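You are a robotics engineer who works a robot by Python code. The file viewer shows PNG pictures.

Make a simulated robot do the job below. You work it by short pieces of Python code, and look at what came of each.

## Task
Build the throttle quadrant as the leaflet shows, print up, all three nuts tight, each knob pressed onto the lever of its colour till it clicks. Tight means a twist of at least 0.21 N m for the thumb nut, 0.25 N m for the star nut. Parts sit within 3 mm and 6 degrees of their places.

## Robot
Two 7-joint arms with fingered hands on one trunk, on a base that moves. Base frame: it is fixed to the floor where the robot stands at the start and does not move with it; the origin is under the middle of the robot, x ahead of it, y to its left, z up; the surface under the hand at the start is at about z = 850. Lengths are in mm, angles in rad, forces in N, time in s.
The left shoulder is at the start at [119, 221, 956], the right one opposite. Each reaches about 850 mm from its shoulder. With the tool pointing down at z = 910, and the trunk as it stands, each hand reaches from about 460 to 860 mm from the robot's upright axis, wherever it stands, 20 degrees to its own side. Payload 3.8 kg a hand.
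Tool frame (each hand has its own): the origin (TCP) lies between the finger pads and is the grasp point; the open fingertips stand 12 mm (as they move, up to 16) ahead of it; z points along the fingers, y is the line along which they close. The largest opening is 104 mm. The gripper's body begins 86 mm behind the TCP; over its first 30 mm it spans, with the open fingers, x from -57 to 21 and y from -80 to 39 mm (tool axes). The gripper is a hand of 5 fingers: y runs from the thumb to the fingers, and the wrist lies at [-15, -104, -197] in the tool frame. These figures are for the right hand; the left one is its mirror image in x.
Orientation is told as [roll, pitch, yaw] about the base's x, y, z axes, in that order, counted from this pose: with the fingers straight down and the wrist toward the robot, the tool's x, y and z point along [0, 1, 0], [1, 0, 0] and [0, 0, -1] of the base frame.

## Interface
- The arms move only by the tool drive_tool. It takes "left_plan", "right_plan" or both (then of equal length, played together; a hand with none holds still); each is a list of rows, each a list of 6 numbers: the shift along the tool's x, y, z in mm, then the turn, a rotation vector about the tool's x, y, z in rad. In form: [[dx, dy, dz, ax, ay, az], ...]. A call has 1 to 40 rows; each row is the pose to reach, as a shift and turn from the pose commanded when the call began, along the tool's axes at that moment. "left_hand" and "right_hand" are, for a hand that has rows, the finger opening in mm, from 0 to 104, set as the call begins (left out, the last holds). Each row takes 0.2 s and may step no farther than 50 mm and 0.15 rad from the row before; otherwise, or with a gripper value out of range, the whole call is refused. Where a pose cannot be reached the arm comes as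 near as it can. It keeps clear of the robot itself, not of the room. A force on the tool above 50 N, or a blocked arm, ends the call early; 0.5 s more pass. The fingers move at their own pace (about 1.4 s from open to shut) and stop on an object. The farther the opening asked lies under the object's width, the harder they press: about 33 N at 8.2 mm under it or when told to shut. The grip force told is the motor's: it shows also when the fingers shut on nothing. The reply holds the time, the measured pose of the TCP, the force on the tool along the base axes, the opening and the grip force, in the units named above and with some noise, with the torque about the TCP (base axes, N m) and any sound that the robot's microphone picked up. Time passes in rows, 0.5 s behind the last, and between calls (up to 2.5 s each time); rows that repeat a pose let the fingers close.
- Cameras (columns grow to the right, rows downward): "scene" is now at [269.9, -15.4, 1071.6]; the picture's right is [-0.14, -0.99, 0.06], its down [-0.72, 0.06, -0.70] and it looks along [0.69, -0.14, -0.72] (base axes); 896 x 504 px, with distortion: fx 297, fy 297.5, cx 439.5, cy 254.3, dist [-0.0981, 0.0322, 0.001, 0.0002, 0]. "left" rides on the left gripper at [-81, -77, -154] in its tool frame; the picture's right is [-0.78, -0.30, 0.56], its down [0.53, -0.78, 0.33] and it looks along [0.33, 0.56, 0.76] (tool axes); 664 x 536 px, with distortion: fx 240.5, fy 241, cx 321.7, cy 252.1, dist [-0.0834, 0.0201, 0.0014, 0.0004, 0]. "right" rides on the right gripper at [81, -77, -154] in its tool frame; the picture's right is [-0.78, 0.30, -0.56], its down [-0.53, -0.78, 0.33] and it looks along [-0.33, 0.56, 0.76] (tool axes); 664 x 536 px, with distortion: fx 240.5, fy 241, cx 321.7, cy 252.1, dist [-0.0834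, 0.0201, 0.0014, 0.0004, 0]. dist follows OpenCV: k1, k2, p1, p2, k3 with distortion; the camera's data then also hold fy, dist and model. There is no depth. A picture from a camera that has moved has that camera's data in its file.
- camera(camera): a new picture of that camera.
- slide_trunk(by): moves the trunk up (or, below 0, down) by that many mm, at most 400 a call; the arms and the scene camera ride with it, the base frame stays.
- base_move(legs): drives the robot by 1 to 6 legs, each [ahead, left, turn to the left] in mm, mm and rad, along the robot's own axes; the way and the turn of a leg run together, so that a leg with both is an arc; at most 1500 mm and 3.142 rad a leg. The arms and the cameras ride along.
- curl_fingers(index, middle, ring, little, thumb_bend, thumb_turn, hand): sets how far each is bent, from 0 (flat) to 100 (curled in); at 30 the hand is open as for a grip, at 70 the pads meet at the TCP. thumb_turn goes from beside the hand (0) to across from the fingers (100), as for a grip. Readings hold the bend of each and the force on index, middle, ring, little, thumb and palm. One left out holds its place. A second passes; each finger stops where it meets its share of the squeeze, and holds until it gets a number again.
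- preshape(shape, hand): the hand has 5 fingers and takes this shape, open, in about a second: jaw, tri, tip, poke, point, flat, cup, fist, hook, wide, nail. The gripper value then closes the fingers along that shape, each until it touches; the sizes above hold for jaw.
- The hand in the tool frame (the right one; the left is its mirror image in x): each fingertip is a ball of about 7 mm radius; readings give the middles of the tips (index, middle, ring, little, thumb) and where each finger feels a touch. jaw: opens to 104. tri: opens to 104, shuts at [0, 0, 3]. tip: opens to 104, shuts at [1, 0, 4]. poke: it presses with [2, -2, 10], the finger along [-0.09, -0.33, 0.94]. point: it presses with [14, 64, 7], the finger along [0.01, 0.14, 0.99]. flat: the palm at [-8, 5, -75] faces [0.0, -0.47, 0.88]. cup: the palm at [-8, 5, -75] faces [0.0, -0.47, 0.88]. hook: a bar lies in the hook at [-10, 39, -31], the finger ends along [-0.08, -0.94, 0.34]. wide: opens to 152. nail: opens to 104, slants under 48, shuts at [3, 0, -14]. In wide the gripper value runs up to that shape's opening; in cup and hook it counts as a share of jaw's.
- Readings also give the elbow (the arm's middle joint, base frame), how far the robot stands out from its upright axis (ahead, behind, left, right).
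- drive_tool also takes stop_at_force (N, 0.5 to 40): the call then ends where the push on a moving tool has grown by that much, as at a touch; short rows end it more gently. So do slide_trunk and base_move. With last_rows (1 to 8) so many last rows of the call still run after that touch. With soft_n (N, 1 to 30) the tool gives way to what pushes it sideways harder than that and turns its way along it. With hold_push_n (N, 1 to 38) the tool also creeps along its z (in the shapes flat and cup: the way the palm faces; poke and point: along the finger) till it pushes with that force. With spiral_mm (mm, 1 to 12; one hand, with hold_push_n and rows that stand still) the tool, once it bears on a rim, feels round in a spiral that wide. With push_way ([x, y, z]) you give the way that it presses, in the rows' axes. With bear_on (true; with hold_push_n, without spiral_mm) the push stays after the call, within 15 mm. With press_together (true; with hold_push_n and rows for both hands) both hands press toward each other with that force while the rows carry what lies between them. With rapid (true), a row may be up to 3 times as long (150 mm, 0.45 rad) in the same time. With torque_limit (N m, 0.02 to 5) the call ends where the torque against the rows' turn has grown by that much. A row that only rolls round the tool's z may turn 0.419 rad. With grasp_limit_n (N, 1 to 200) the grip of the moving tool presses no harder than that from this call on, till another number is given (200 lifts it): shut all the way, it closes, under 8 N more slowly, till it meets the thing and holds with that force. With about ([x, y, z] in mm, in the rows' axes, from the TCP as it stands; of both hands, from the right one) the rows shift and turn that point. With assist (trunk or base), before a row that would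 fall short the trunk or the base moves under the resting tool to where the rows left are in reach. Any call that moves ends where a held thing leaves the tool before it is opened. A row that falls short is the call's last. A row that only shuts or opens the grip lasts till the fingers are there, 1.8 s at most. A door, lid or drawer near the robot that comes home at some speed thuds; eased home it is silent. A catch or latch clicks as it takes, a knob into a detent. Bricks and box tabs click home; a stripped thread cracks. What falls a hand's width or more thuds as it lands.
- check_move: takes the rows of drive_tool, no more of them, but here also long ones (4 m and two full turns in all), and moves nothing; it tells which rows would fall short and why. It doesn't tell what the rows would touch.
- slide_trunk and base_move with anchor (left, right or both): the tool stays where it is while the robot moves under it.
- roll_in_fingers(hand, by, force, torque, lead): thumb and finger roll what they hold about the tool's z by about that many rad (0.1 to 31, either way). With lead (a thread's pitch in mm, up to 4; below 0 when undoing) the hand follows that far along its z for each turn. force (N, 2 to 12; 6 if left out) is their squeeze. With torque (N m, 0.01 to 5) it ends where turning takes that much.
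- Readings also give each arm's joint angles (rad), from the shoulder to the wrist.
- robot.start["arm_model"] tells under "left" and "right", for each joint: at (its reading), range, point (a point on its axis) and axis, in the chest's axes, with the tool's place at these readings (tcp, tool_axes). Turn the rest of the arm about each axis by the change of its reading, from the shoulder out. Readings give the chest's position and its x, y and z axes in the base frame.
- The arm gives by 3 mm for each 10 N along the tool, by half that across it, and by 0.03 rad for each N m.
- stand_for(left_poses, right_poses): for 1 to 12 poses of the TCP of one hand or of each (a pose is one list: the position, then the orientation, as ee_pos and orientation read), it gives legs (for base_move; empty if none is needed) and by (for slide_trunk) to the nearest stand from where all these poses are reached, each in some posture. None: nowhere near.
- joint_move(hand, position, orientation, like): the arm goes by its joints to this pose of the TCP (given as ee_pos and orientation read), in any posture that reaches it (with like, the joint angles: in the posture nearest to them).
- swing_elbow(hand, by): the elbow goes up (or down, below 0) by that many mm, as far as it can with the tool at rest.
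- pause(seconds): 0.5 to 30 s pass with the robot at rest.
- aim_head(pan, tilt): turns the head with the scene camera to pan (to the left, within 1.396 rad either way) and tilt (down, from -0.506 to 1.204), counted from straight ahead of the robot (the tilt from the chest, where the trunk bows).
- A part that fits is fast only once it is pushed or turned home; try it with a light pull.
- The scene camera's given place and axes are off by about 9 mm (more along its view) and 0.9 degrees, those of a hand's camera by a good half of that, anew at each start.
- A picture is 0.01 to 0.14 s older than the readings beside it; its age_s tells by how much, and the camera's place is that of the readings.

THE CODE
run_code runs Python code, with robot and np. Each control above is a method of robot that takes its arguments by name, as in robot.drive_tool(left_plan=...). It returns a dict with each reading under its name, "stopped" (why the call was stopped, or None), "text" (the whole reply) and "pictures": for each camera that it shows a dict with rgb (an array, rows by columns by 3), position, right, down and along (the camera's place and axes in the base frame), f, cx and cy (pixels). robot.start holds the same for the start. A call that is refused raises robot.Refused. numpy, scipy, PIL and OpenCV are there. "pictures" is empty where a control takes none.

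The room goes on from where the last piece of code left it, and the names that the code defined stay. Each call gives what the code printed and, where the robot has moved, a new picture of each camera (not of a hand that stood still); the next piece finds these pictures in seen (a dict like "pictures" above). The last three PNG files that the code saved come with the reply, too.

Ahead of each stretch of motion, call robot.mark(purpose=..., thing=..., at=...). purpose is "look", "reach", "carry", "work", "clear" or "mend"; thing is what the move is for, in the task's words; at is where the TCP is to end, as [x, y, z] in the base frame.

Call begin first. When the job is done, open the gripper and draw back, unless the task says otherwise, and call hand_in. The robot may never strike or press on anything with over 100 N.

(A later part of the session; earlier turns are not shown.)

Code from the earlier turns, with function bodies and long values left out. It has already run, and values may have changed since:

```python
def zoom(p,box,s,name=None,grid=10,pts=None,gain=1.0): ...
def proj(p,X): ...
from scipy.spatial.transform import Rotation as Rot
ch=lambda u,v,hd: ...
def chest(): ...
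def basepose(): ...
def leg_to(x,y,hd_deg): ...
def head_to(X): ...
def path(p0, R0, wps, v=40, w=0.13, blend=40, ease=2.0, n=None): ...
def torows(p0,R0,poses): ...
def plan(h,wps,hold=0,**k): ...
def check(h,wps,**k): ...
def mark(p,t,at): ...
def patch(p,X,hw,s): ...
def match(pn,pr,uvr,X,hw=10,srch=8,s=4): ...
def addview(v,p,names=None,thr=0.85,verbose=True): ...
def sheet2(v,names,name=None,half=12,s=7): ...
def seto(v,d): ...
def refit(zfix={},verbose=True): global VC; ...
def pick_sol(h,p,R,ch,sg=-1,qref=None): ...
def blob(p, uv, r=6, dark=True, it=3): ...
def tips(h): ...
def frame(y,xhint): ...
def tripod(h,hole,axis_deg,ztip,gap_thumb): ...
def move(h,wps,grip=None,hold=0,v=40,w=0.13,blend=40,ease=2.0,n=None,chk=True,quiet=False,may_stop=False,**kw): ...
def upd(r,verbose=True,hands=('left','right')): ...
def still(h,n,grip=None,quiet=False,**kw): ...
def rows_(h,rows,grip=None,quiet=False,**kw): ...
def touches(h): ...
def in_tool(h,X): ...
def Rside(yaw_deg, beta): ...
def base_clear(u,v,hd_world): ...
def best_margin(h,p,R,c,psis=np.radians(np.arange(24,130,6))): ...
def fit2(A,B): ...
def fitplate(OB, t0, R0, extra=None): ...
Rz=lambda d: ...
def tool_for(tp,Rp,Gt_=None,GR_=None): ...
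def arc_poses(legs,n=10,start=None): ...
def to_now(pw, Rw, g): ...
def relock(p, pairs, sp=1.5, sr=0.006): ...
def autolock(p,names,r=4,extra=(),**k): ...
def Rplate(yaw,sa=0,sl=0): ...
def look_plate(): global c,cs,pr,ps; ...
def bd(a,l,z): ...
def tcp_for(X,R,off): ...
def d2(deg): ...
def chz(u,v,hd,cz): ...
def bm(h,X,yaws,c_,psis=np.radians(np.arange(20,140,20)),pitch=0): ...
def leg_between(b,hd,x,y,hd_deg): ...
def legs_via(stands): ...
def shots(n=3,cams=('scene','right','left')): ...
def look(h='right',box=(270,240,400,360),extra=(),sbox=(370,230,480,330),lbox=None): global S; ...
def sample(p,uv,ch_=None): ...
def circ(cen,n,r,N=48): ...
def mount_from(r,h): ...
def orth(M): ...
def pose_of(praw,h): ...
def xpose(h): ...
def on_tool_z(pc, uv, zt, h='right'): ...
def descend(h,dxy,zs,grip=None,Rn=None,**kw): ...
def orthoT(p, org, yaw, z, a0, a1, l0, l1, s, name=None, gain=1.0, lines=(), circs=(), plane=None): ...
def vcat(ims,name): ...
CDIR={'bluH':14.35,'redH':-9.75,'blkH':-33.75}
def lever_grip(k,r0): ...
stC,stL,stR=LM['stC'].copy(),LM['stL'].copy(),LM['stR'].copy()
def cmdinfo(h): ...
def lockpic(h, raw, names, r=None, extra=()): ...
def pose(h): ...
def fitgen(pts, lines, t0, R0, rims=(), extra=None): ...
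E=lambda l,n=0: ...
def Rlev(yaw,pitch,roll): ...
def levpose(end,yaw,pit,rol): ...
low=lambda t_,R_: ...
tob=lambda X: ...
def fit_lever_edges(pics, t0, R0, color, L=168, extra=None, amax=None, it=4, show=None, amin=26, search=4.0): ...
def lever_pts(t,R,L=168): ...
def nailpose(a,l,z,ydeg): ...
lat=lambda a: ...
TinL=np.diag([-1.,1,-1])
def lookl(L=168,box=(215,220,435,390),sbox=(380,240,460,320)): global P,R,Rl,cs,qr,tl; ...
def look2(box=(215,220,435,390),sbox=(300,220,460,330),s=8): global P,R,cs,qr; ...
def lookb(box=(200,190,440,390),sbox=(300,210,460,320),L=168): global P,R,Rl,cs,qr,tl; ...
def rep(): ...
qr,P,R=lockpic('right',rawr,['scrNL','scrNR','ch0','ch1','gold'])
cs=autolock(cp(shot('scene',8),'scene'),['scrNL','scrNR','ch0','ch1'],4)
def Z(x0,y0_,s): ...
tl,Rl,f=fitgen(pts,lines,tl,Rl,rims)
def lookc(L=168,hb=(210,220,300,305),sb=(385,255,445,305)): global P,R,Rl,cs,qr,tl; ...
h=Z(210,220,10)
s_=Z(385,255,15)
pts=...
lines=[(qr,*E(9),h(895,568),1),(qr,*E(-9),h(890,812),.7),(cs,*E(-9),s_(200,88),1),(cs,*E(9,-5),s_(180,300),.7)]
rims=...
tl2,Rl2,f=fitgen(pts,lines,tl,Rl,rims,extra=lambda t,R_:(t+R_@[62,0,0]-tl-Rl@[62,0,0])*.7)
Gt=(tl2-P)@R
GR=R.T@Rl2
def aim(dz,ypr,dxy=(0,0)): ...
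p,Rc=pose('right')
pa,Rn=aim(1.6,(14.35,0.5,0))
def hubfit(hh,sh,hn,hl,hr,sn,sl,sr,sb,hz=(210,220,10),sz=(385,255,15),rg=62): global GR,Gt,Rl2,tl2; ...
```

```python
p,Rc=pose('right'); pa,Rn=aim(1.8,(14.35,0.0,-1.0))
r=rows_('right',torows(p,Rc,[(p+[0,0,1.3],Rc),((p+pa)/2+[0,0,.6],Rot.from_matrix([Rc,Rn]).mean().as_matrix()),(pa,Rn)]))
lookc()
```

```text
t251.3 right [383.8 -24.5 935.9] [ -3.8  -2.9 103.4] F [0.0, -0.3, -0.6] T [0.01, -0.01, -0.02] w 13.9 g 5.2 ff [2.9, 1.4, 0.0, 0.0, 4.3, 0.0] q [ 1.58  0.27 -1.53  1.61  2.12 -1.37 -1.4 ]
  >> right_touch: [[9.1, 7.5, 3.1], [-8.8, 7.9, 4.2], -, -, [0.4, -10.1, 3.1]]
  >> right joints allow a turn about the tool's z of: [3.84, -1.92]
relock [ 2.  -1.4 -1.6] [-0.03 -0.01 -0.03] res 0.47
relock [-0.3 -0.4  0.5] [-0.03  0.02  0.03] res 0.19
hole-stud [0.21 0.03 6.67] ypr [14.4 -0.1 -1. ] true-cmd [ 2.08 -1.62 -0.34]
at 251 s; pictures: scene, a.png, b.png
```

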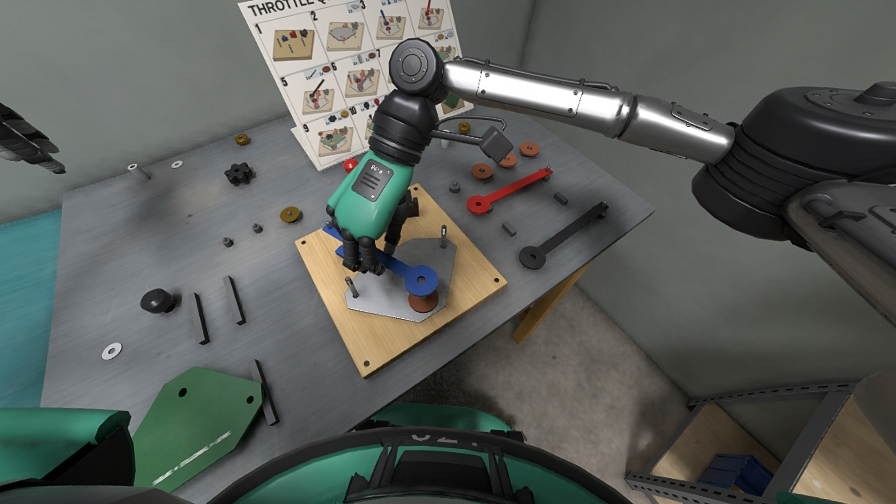

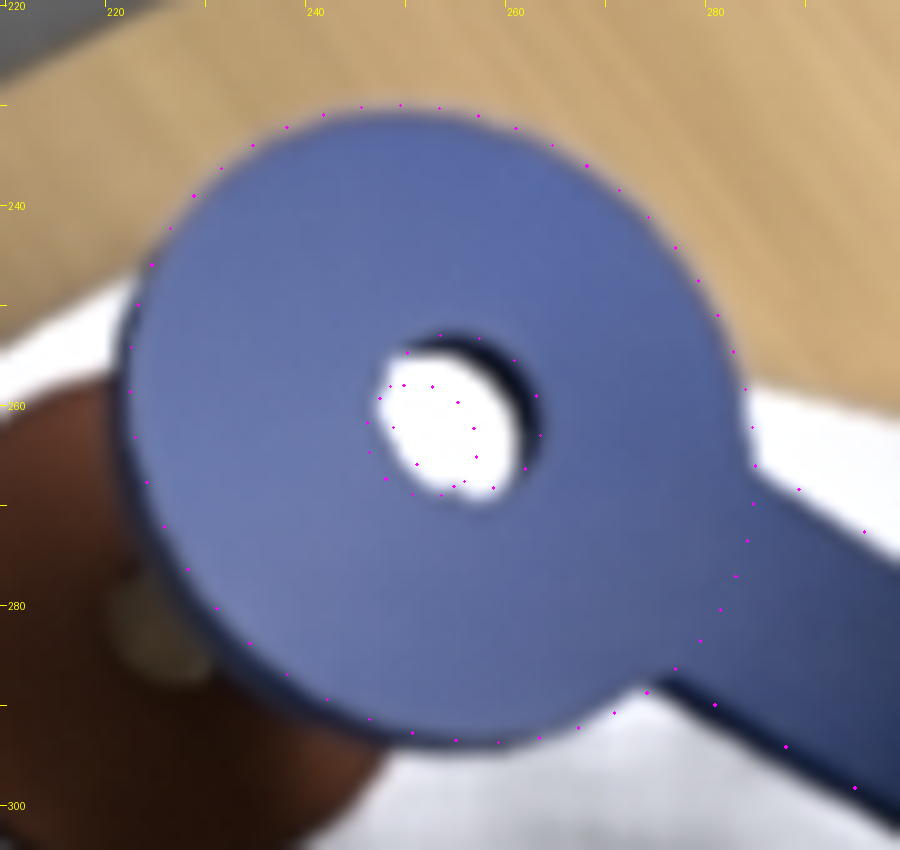

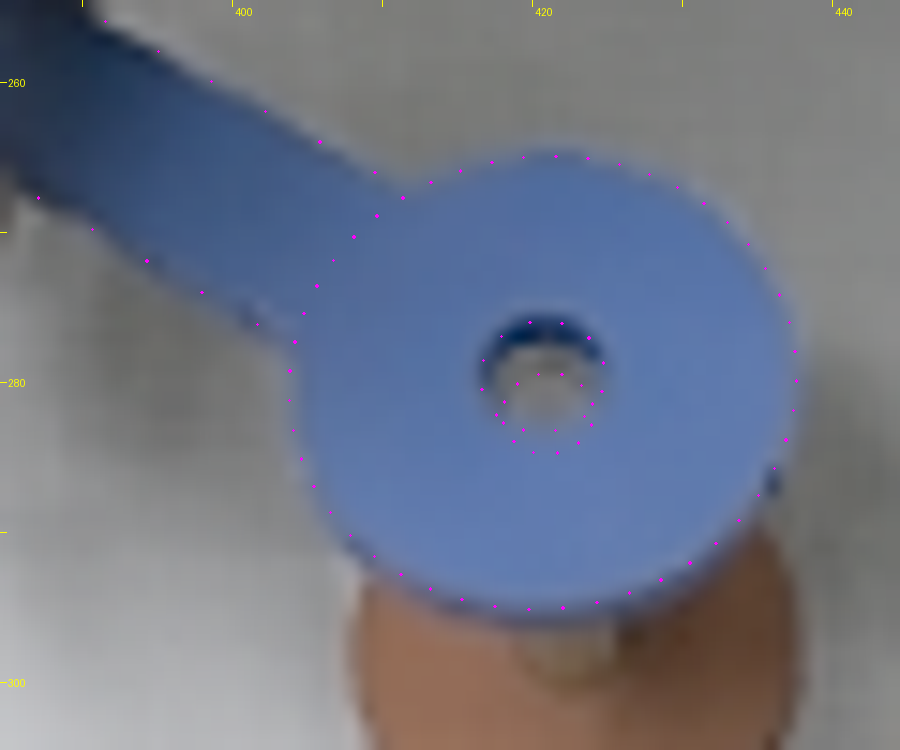

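```python
r=descend('right',(-0.2,0.2),[0.8,1.6,2.4,3.2,3.9,4.5])
lookc()
```

```text
t252.7 right [383.8 -26.3 930.3] [ -3.6  -2.8 103.4] F [-0.6, 0.9, -1.0] T [0.01, 0.0, -0.02] w 13.0 g 4.9 ff [3.1, 1.5, 0.1, 0.0, 4.7, 0.0] q [ 1.57  0.27 -1.53  1.6   2.11 -1.36 -1.4 ]
  >> right_touch: [[8.8, 7.6, 3.5], [-9.2, 8.3, 4.0], -, -, [0.0, -11.0, 2.8]]
  >> right joints allow a turn about the tool's z of: [3.84, -1.92]
relock [ 1.8 -1.8 -0.9] [-0.01 -0.01 -0.02] res 0.3
relock [-0.3 -0.3  0.5] [-0.02  0.02  0.03] res 0.2
hole-stud [-0.06  0.42  2.52] ypr [14.3  0.1 -1.2] true-cmd [ 1.95 -1.52 -0.11]
at 253 s; pictures: scene, right, a.png, b.png
```

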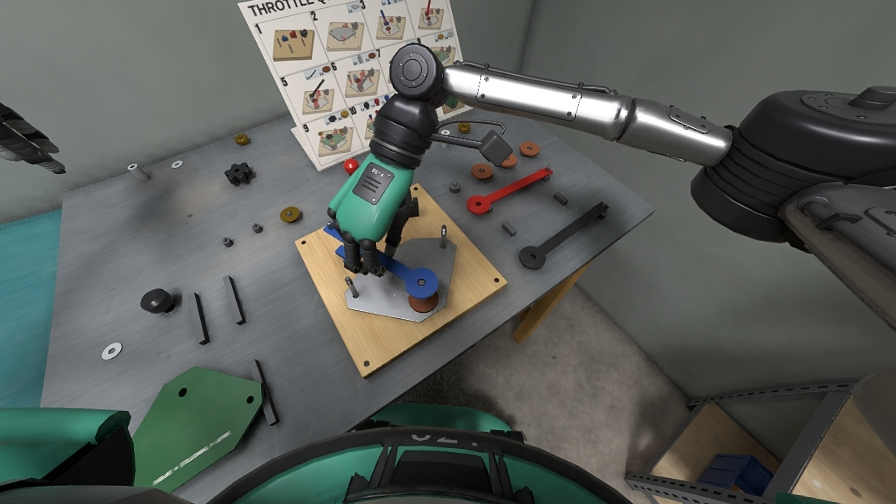

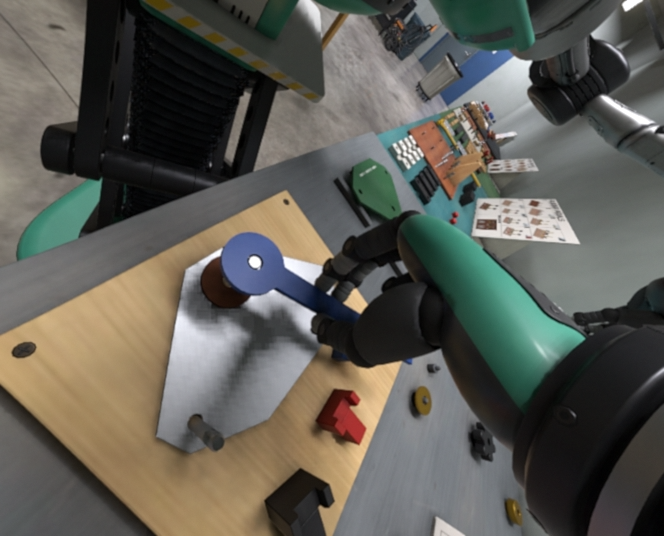

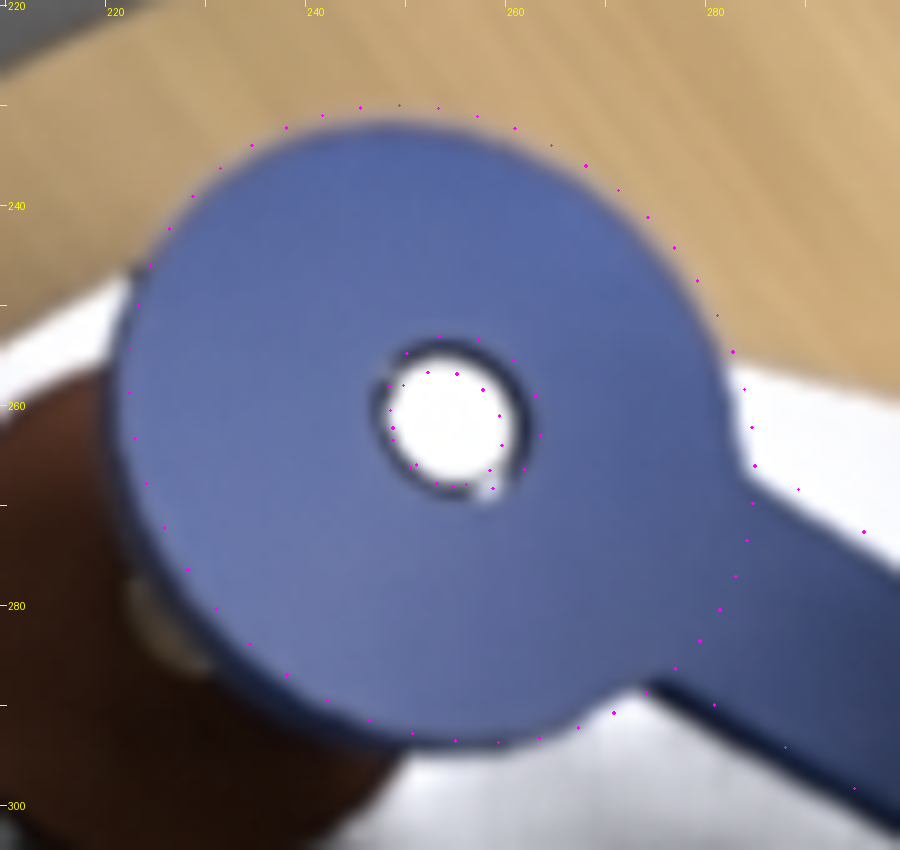

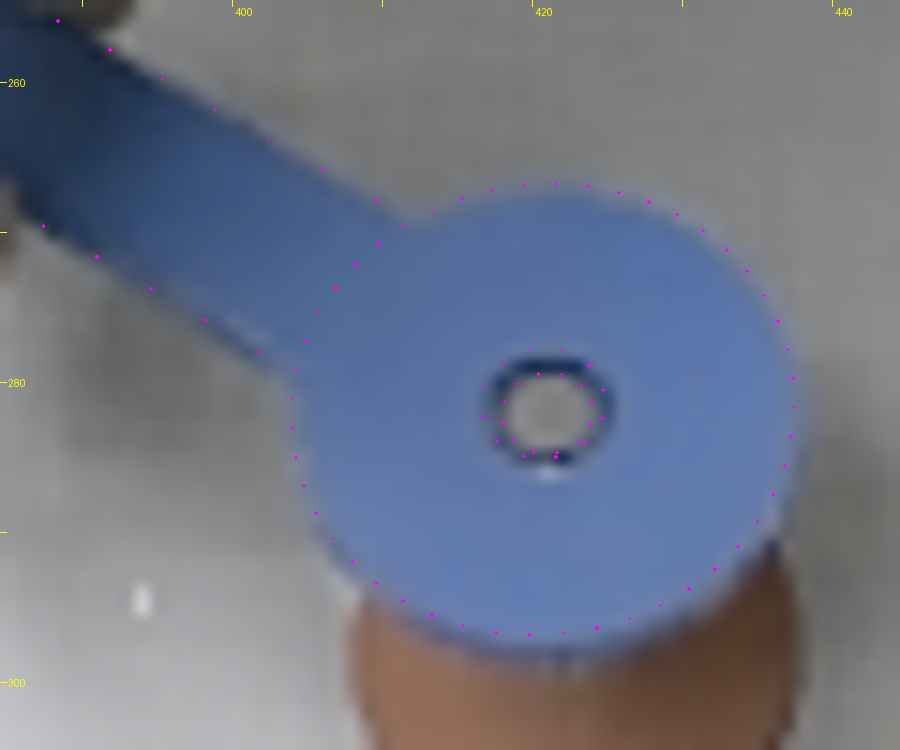

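```python
mark('carry','blue lever',pose('right')[0]-[0,0,6])
r=descend('right',(0.1,-0.1),[1.2,2.6,4,5.2,6])
lookc()
```

```text
t254.1 right [383.4 -26.  925.6] [ -3.6  -2.8 103.4] F [-0.3, 0.8, 0.2] T [-0.01, 0.03, 0.01] w 13.5 g 5.1 ff [2.9, 1.6, 0.0, 0.1, 4.7, 0.0] q [ 1.56  0.27 -1.54  1.6   2.1  -1.36 -1.4 ]
  >> right_touch: [[7.8, 6.7, 3.6], [-9.5, 7.2, 4.3], -, -, [0.2, -10.8, 3.2]]
  >> right joints allow a turn about the tool's z of: [3.84, -1.92]
relock [ 0.6 -1.3 -1.3] [-0.02 -0.   -0.01] res 0.22
relock [-0.3 -0.3  0.5] [-0.02  0.02  0.03] res 0.2
hole-stud [ 0.25 -0.08 -3.48] ypr [14.3  0.  -1.1] true-cmd [ 2.22 -1.89  0.03]
at 254 s; pictures: scene, right, a.png, b.png
```

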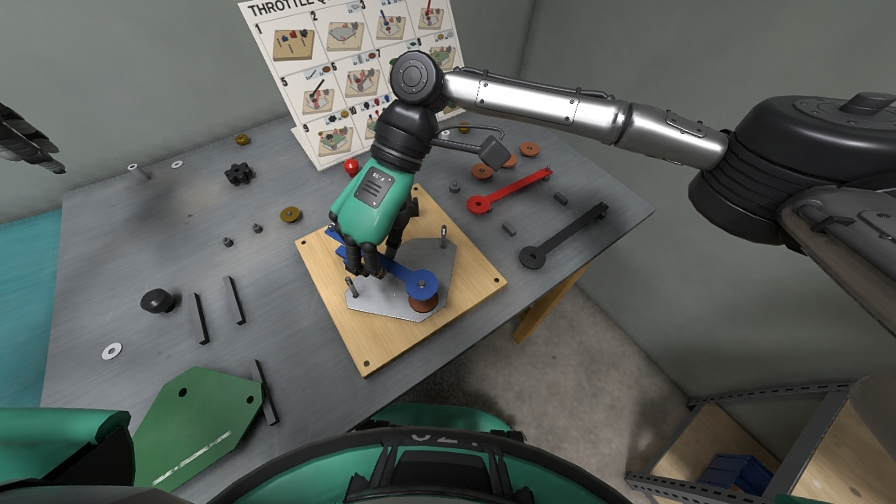

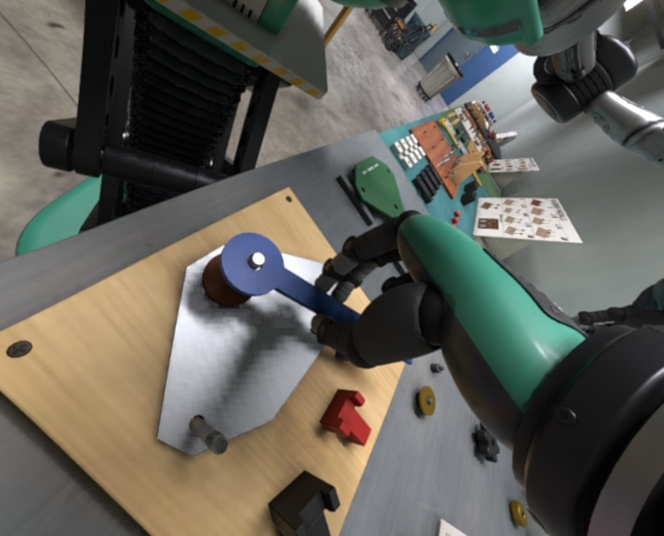

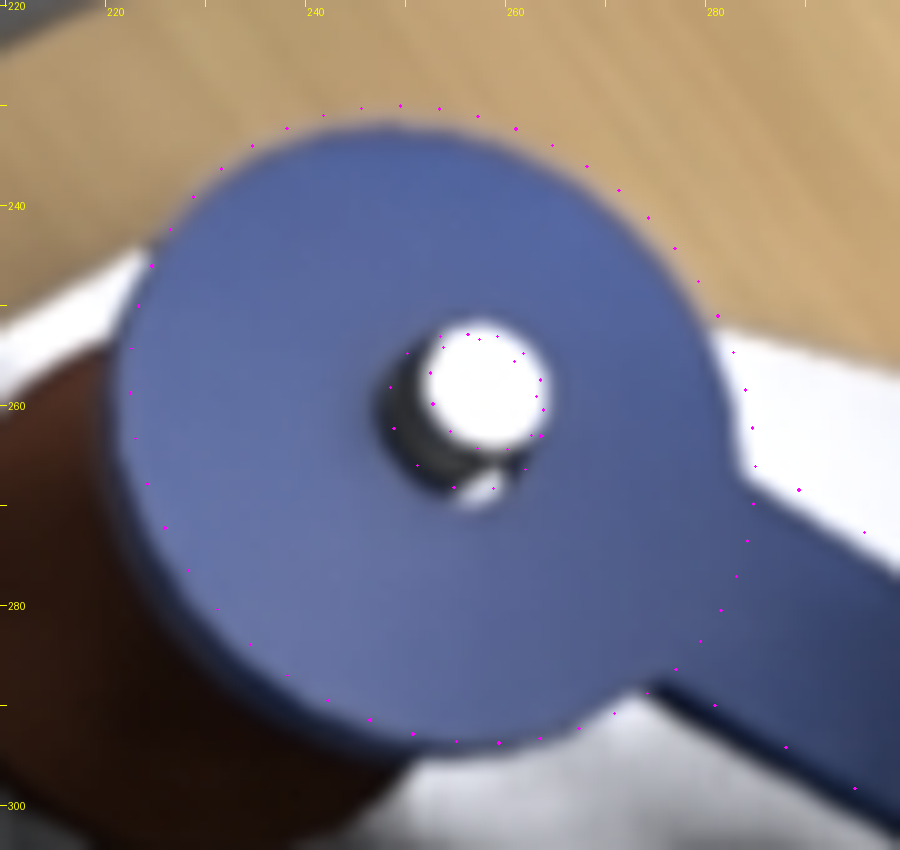

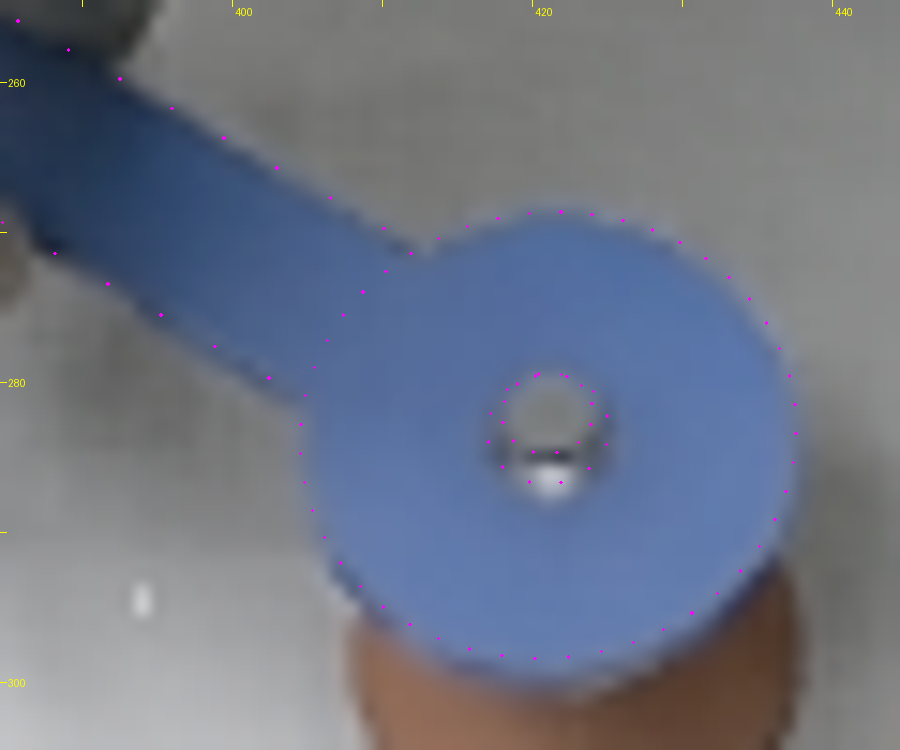

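```python
mark('carry','blue lever',pose('right')[0]-[0,0,38])
r=descend('right',(-0.25,0.1),[1.5,3.5,6,8.5,11,13.5,15.5,17])
lookc(sb=(385,260,445,312))
```

```text
t256.0 right [383.5 -26.7 908.4] [ -3.7  -3.  103.4] F [0.4, 0.3, -0.2] T [-0.01, 0.0, 0.02] w 14.7 g 4.8 ff [2.9, 1.4, 0.0, 0.0, 4.1, 0.0] q [ 1.54  0.26 -1.57  1.59  2.09 -1.33 -1.43]
  >> right_touch: [[9.1, 6.0, 2.6], [-8.7, 7.5, 3.9], -, -, [-0.3, -10.9, 3.9]]
  >> right joints allow a turn about the tool's z of: [3.84, -1.92]
relock [ 2.1 -1.1 -1.4] [-0.02 -0.01 -0.02] res 0.23
relock [-0.3 -0.6  0.4] [-0.03 -0.01  0.07] res 0.35
hole-stud [  0.    -0.65 -19.57] ypr [14.4 -0.  -1.2] true-cmd [ 2.29 -2.55  0.86]
at 256 s; pictures: scene, right, a.png, b.png
```

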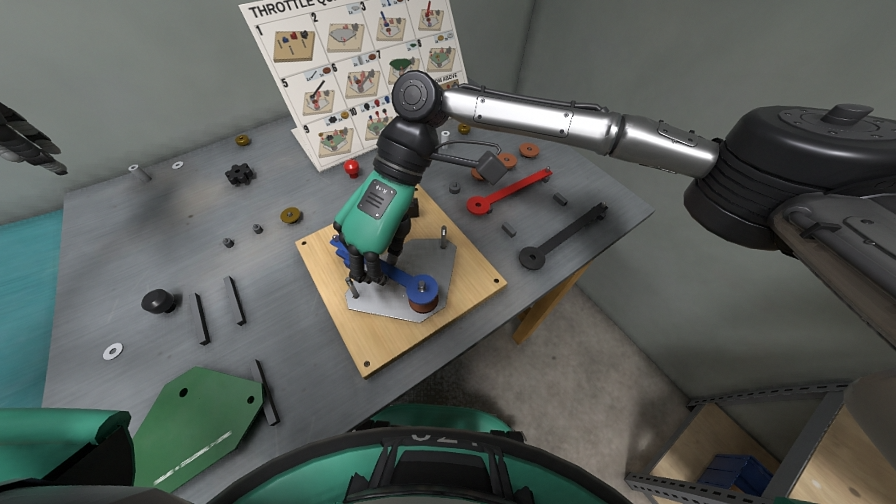

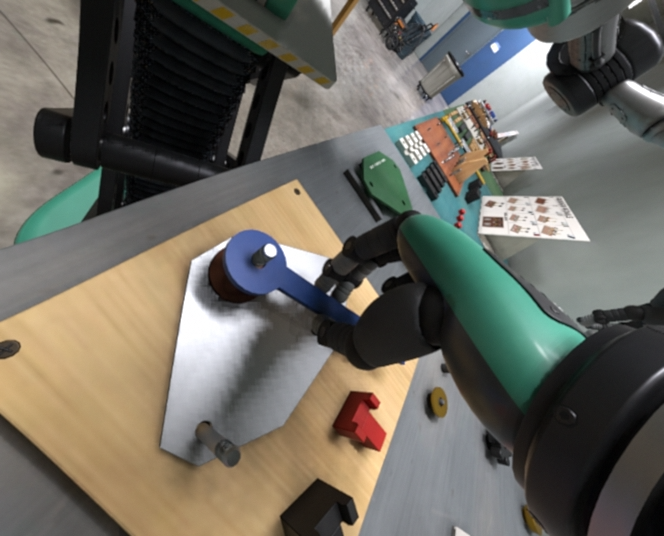

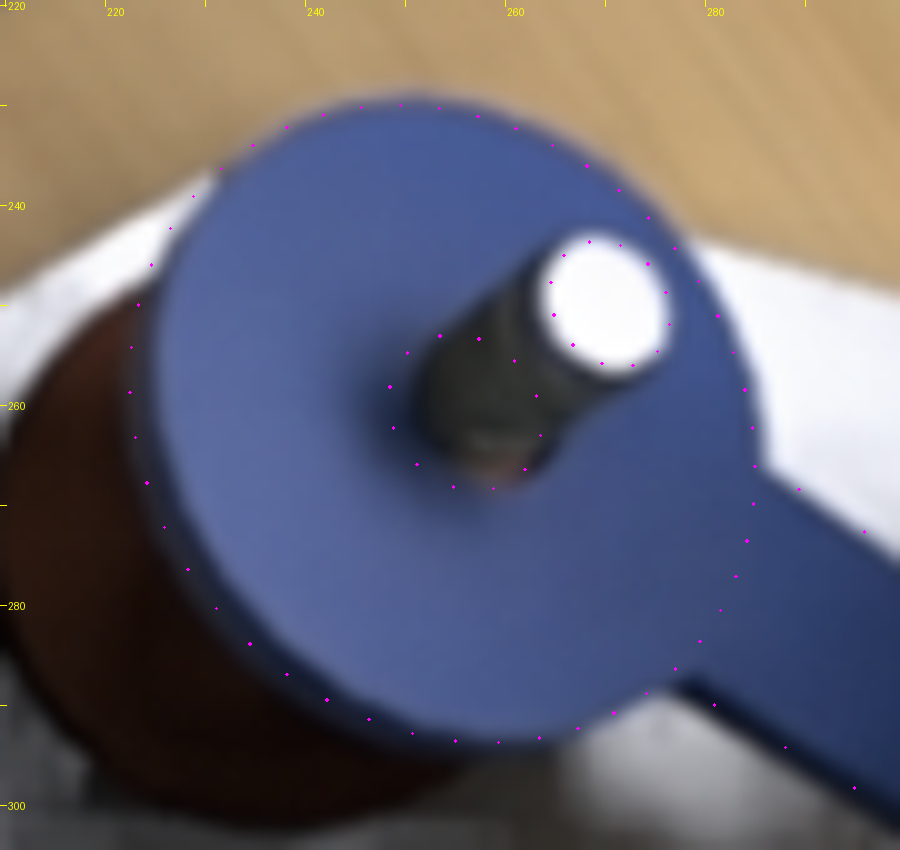

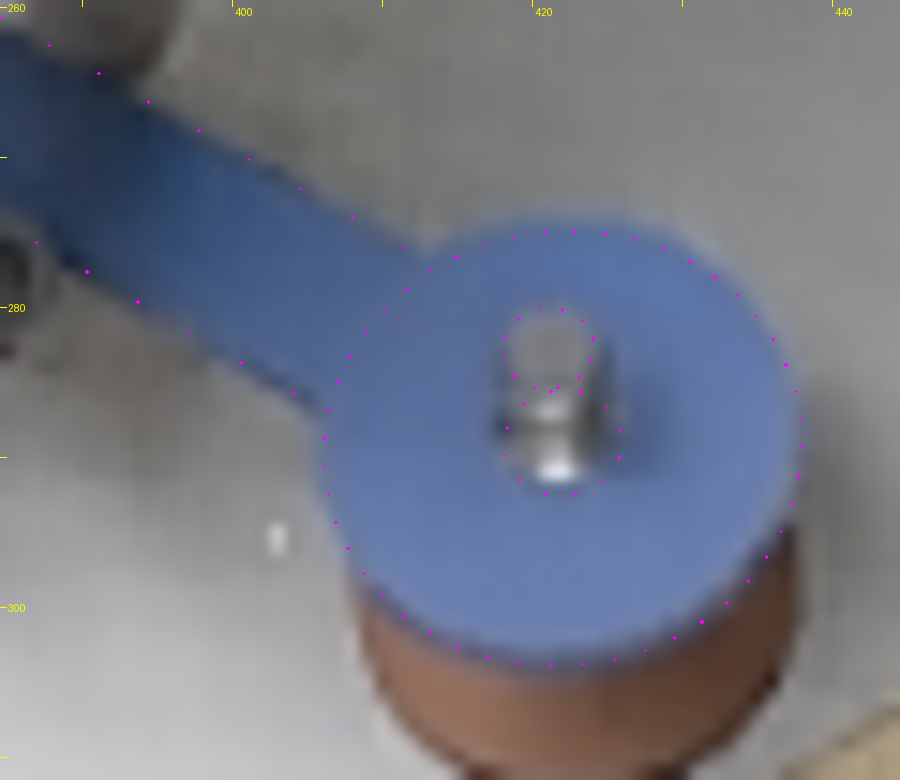

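```python
r=descend('right',(0.0,0.7),[1.5,3.5,5.5,7.5,9])
lookc(sb=(385,260,445,312))
zoom(cs,(320,220,400,290),12,'c.png',gain=1.5,pts=proj(cs,lever_pts(tl,Rl)))
```

```text
t257.5 right [383.4 -26.1 899.5] [ -3.6  -2.8 103.4] F [-0.7, -0.5, -1.0] T [0.02, 0.04, -0.02] w 14.8 g 4.8 ff [2.8, 1.5, 0.1, 0.0, 4.1, 0.1] q [ 1.52  0.26 -1.57  1.58  2.08 -1.32 -1.44]
  >> right_touch: [[9.4, 6.3, 2.8], [-8.8, 6.6, 4.8], -, -, [0.0, -10.8, 3.2]]
  >> right joints allow a turn about the tool's z of: [3.84, -1.92]
relock [ 1.5 -1.8 -1.9] [-0.03 -0.   -0.02] res 0.44
relock [-0.4 -0.6  0.4] [-0.02 -0.01  0.07] res 0.34
hole-stud [ -0.18   0.91 -29.78] ypr [14.3  0.  -1.1] true-cmd [ 2.14 -1.84 -0.42]
at 257 s; pictures: scene, right, a.png, b.png, c.png
```

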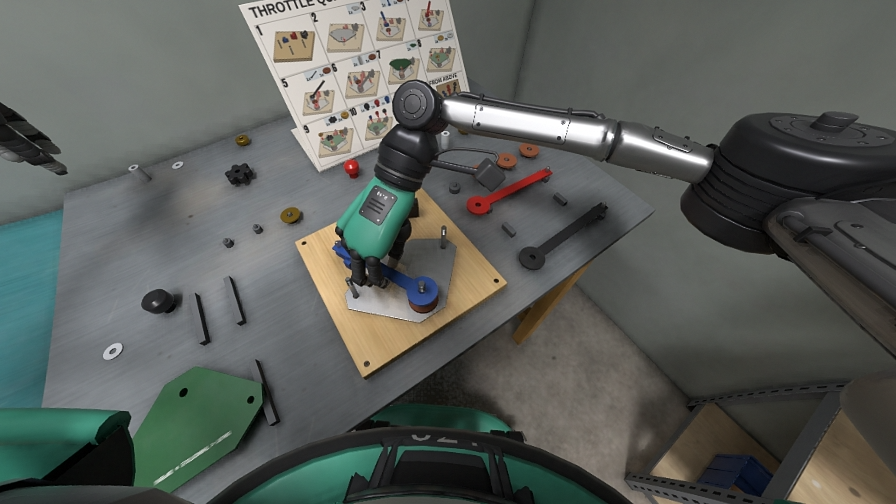

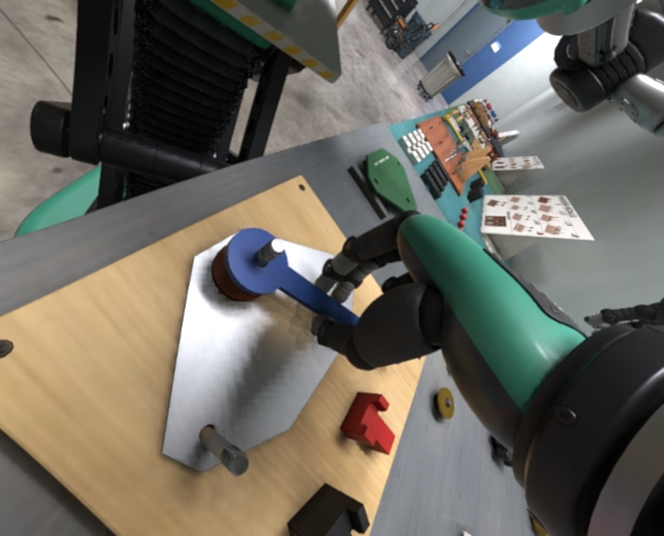

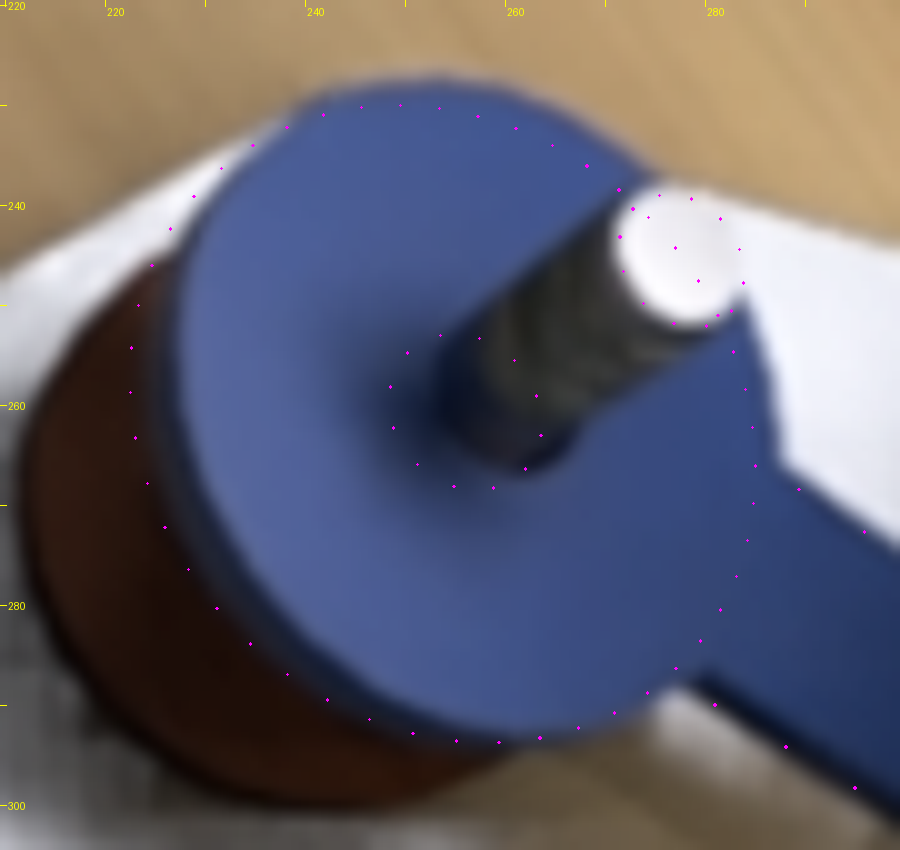

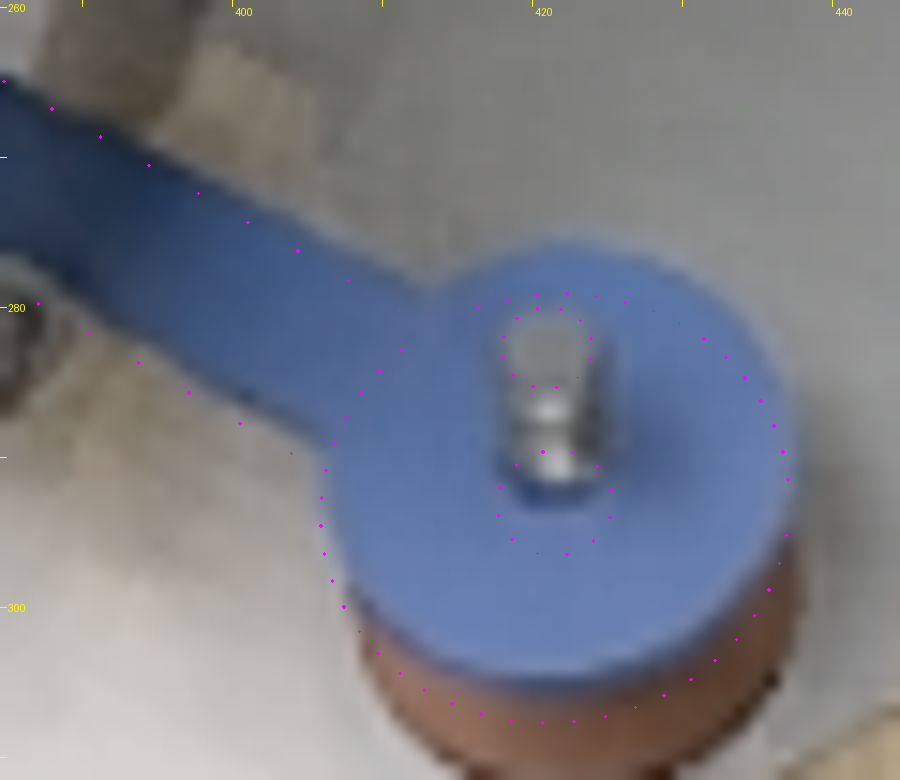

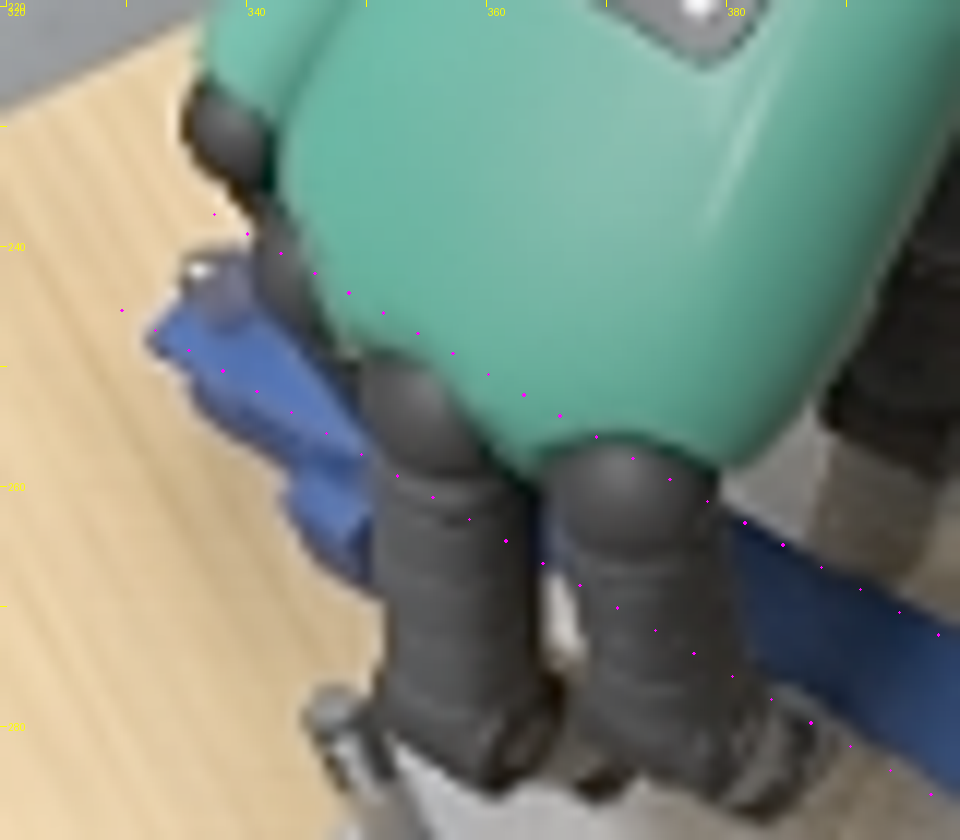

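```python
h=Z(210,220,10); s_=Z(385,260,15); s2=Z(320,220,12)
pts=[(qr,(20.1,9,0),h(787,462),.7),(qr,(20.1,-9,0),h(695,678),.5),(cs,(20.1,-9,0),s_(430,288),.7),(cs,(168,9,0),s2(148,338),1)]
lines=[(qr,*E(9),h(895,543),1),(qr,*E(-9),h(890,795),.7),(cs,*E(-9),s_(200,178),1),(cs,*E(9,-5),s_(200,378),.7)]
rims=[(qr,(0,0,0),22,h(*x),1) for x in[(430,73),(600,135),(775,390),(178,350),(240,570),(370,690),(530,738),(620,720)]]+[(cs,(0,0,0),22,s_(*x),1) for x in[(570,240),(798,450),(328,470),(720,300),(560,672)]]+[(cs,(0,0,-5),22,s_(560,700),.7)]
tl2,Rl2,f=fitgen(pts,lines,tl,Rl,rims)
print(tl2-stC,Rot.from_matrix(Rl2).as_euler('ZYX',degrees=True),f.round(1))
for r_ in(124,136,164):
    for l in(-9,9):
        X=tl2+Rl2@[r_,l,-5]; print(r_,l,round((X-stC)@d2(14.35+90),1),round(X[2],1))
def cradle(k,r0,zf):
    d=d2(CDIR[k]); n=d2(CDIR[k]+90); o=np.r_[stC[:2],0]
    return np.array([o+d*(r0+a)+n*l+[0,0,zf+7.5] for a in(0,12) for l in(-18,-10.2,10.2,18)]+[o+d*(r0+40)+n*l+[0,0,zf] for l in(-9,9)])
print(CDIR)
kb=list(CDIR)[0]
zoom(cs,(320,230,370,280),18,'c.png',gain=1.5,pts=proj(cs,np.r_[lever_pts(tl2,Rl2),cradle(kb,124,877)]))
```

```text
[  0.36  -0.54 -22.67] [14.41  5.07 -3.69] [-0.1 -0.3  0.5 -0.   0.3 -0.   0.2  0.2  0.4 -0.2 -0.8  0.3  0.3 -0.  -0.  -0.3  0.2 -0.1 -0.2 -0.5  0.7  0.2 -0.2 -0.6 -0.4  0.1]
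124 -9 -9.8 887.7
124 9 8.2 886.5
136 -9 -9.8 886.6
136 9 8.2 885.5
164 -9 -9.8 884.1
164 9 8.2 883.0
{'bluH': 14.35, 'redH': -9.75, 'blkH': -33.75}
at 257 s; pictures: c.png
```

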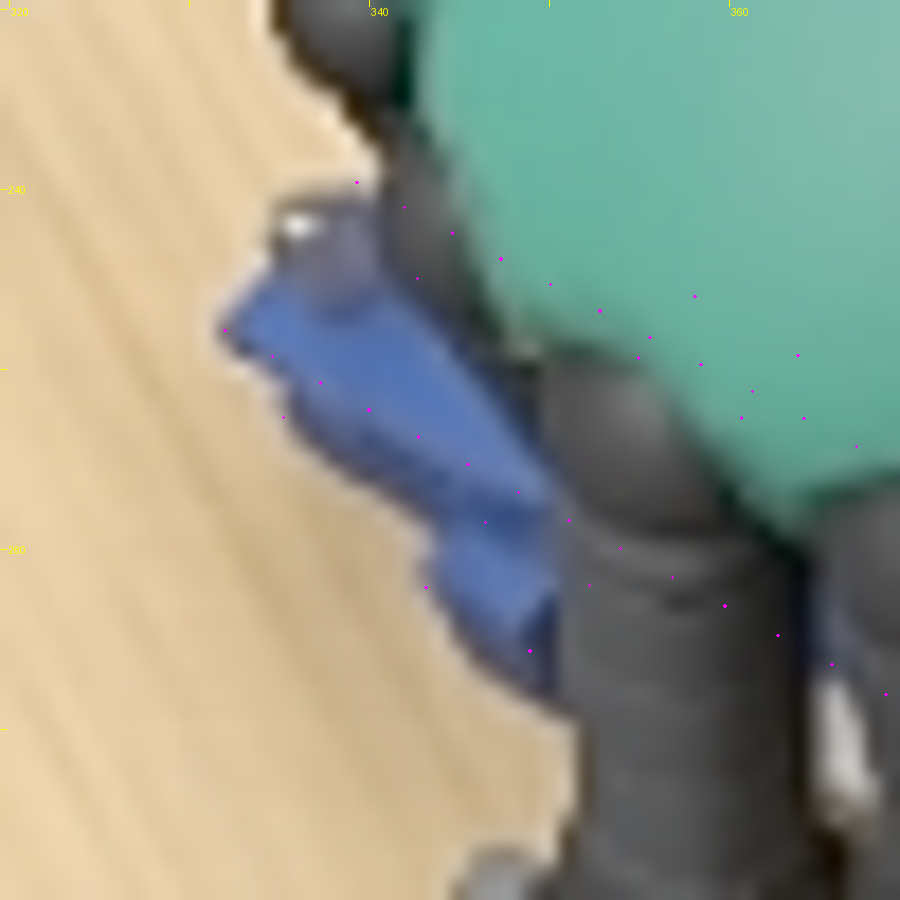

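```python
Gt=(tl2-P)@R; GR=R.T@Rl2
p,Rc=pose('right'); n_=d2(104.35)
r=rows_('right',torows(p,Rc,[(p+0.55*n_+[0,0,-z],Rc) for z in(0.3,1.5,3,4.5,6)]))
lookc(sb=(385,260,445,312))
zoom(cs,(320,230,370,280),18,'c.png',gain=1.5,pts=proj(cs,np.r_[lever_pts(tl,Rl),cradle(kb,124,877)]))
```

```text
t258.8 right [384.9 -25.2 894.3] [ -3.6  -2.8 103.4] F [-0.5, 0.5, -0.9] T [0.0, -0.04, 0.02] w 13.7 g 5.2 ff [2.6, 1.7, 0.1, 0.0, 4.3, 0.2] q [ 1.51  0.26 -1.58  1.58  2.07 -1.32 -1.44]
  >> right_touch: [[8.8, 6.4, 4.6], [-9.0, 7.3, 2.8], -, -, [0.5, -11.5, 2.8]]
  >> right joints allow a turn about the tool's z of: [3.84, -1.92]
relock [ 1.2 -0.4 -0.3] [-0.   -0.01 -0.01] res 0.1
relock [-0.3 -0.5  0.3] [-0.03  0.    0.06] res 0.28
hole-stud [ -0.11  -0.55 -27.68] ypr [14.4  5.1 -3.8] true-cmd [ 1.81 -2.3   0.56]
at 259 s; pictures: scene, right, a.png, b.png, c.png
```

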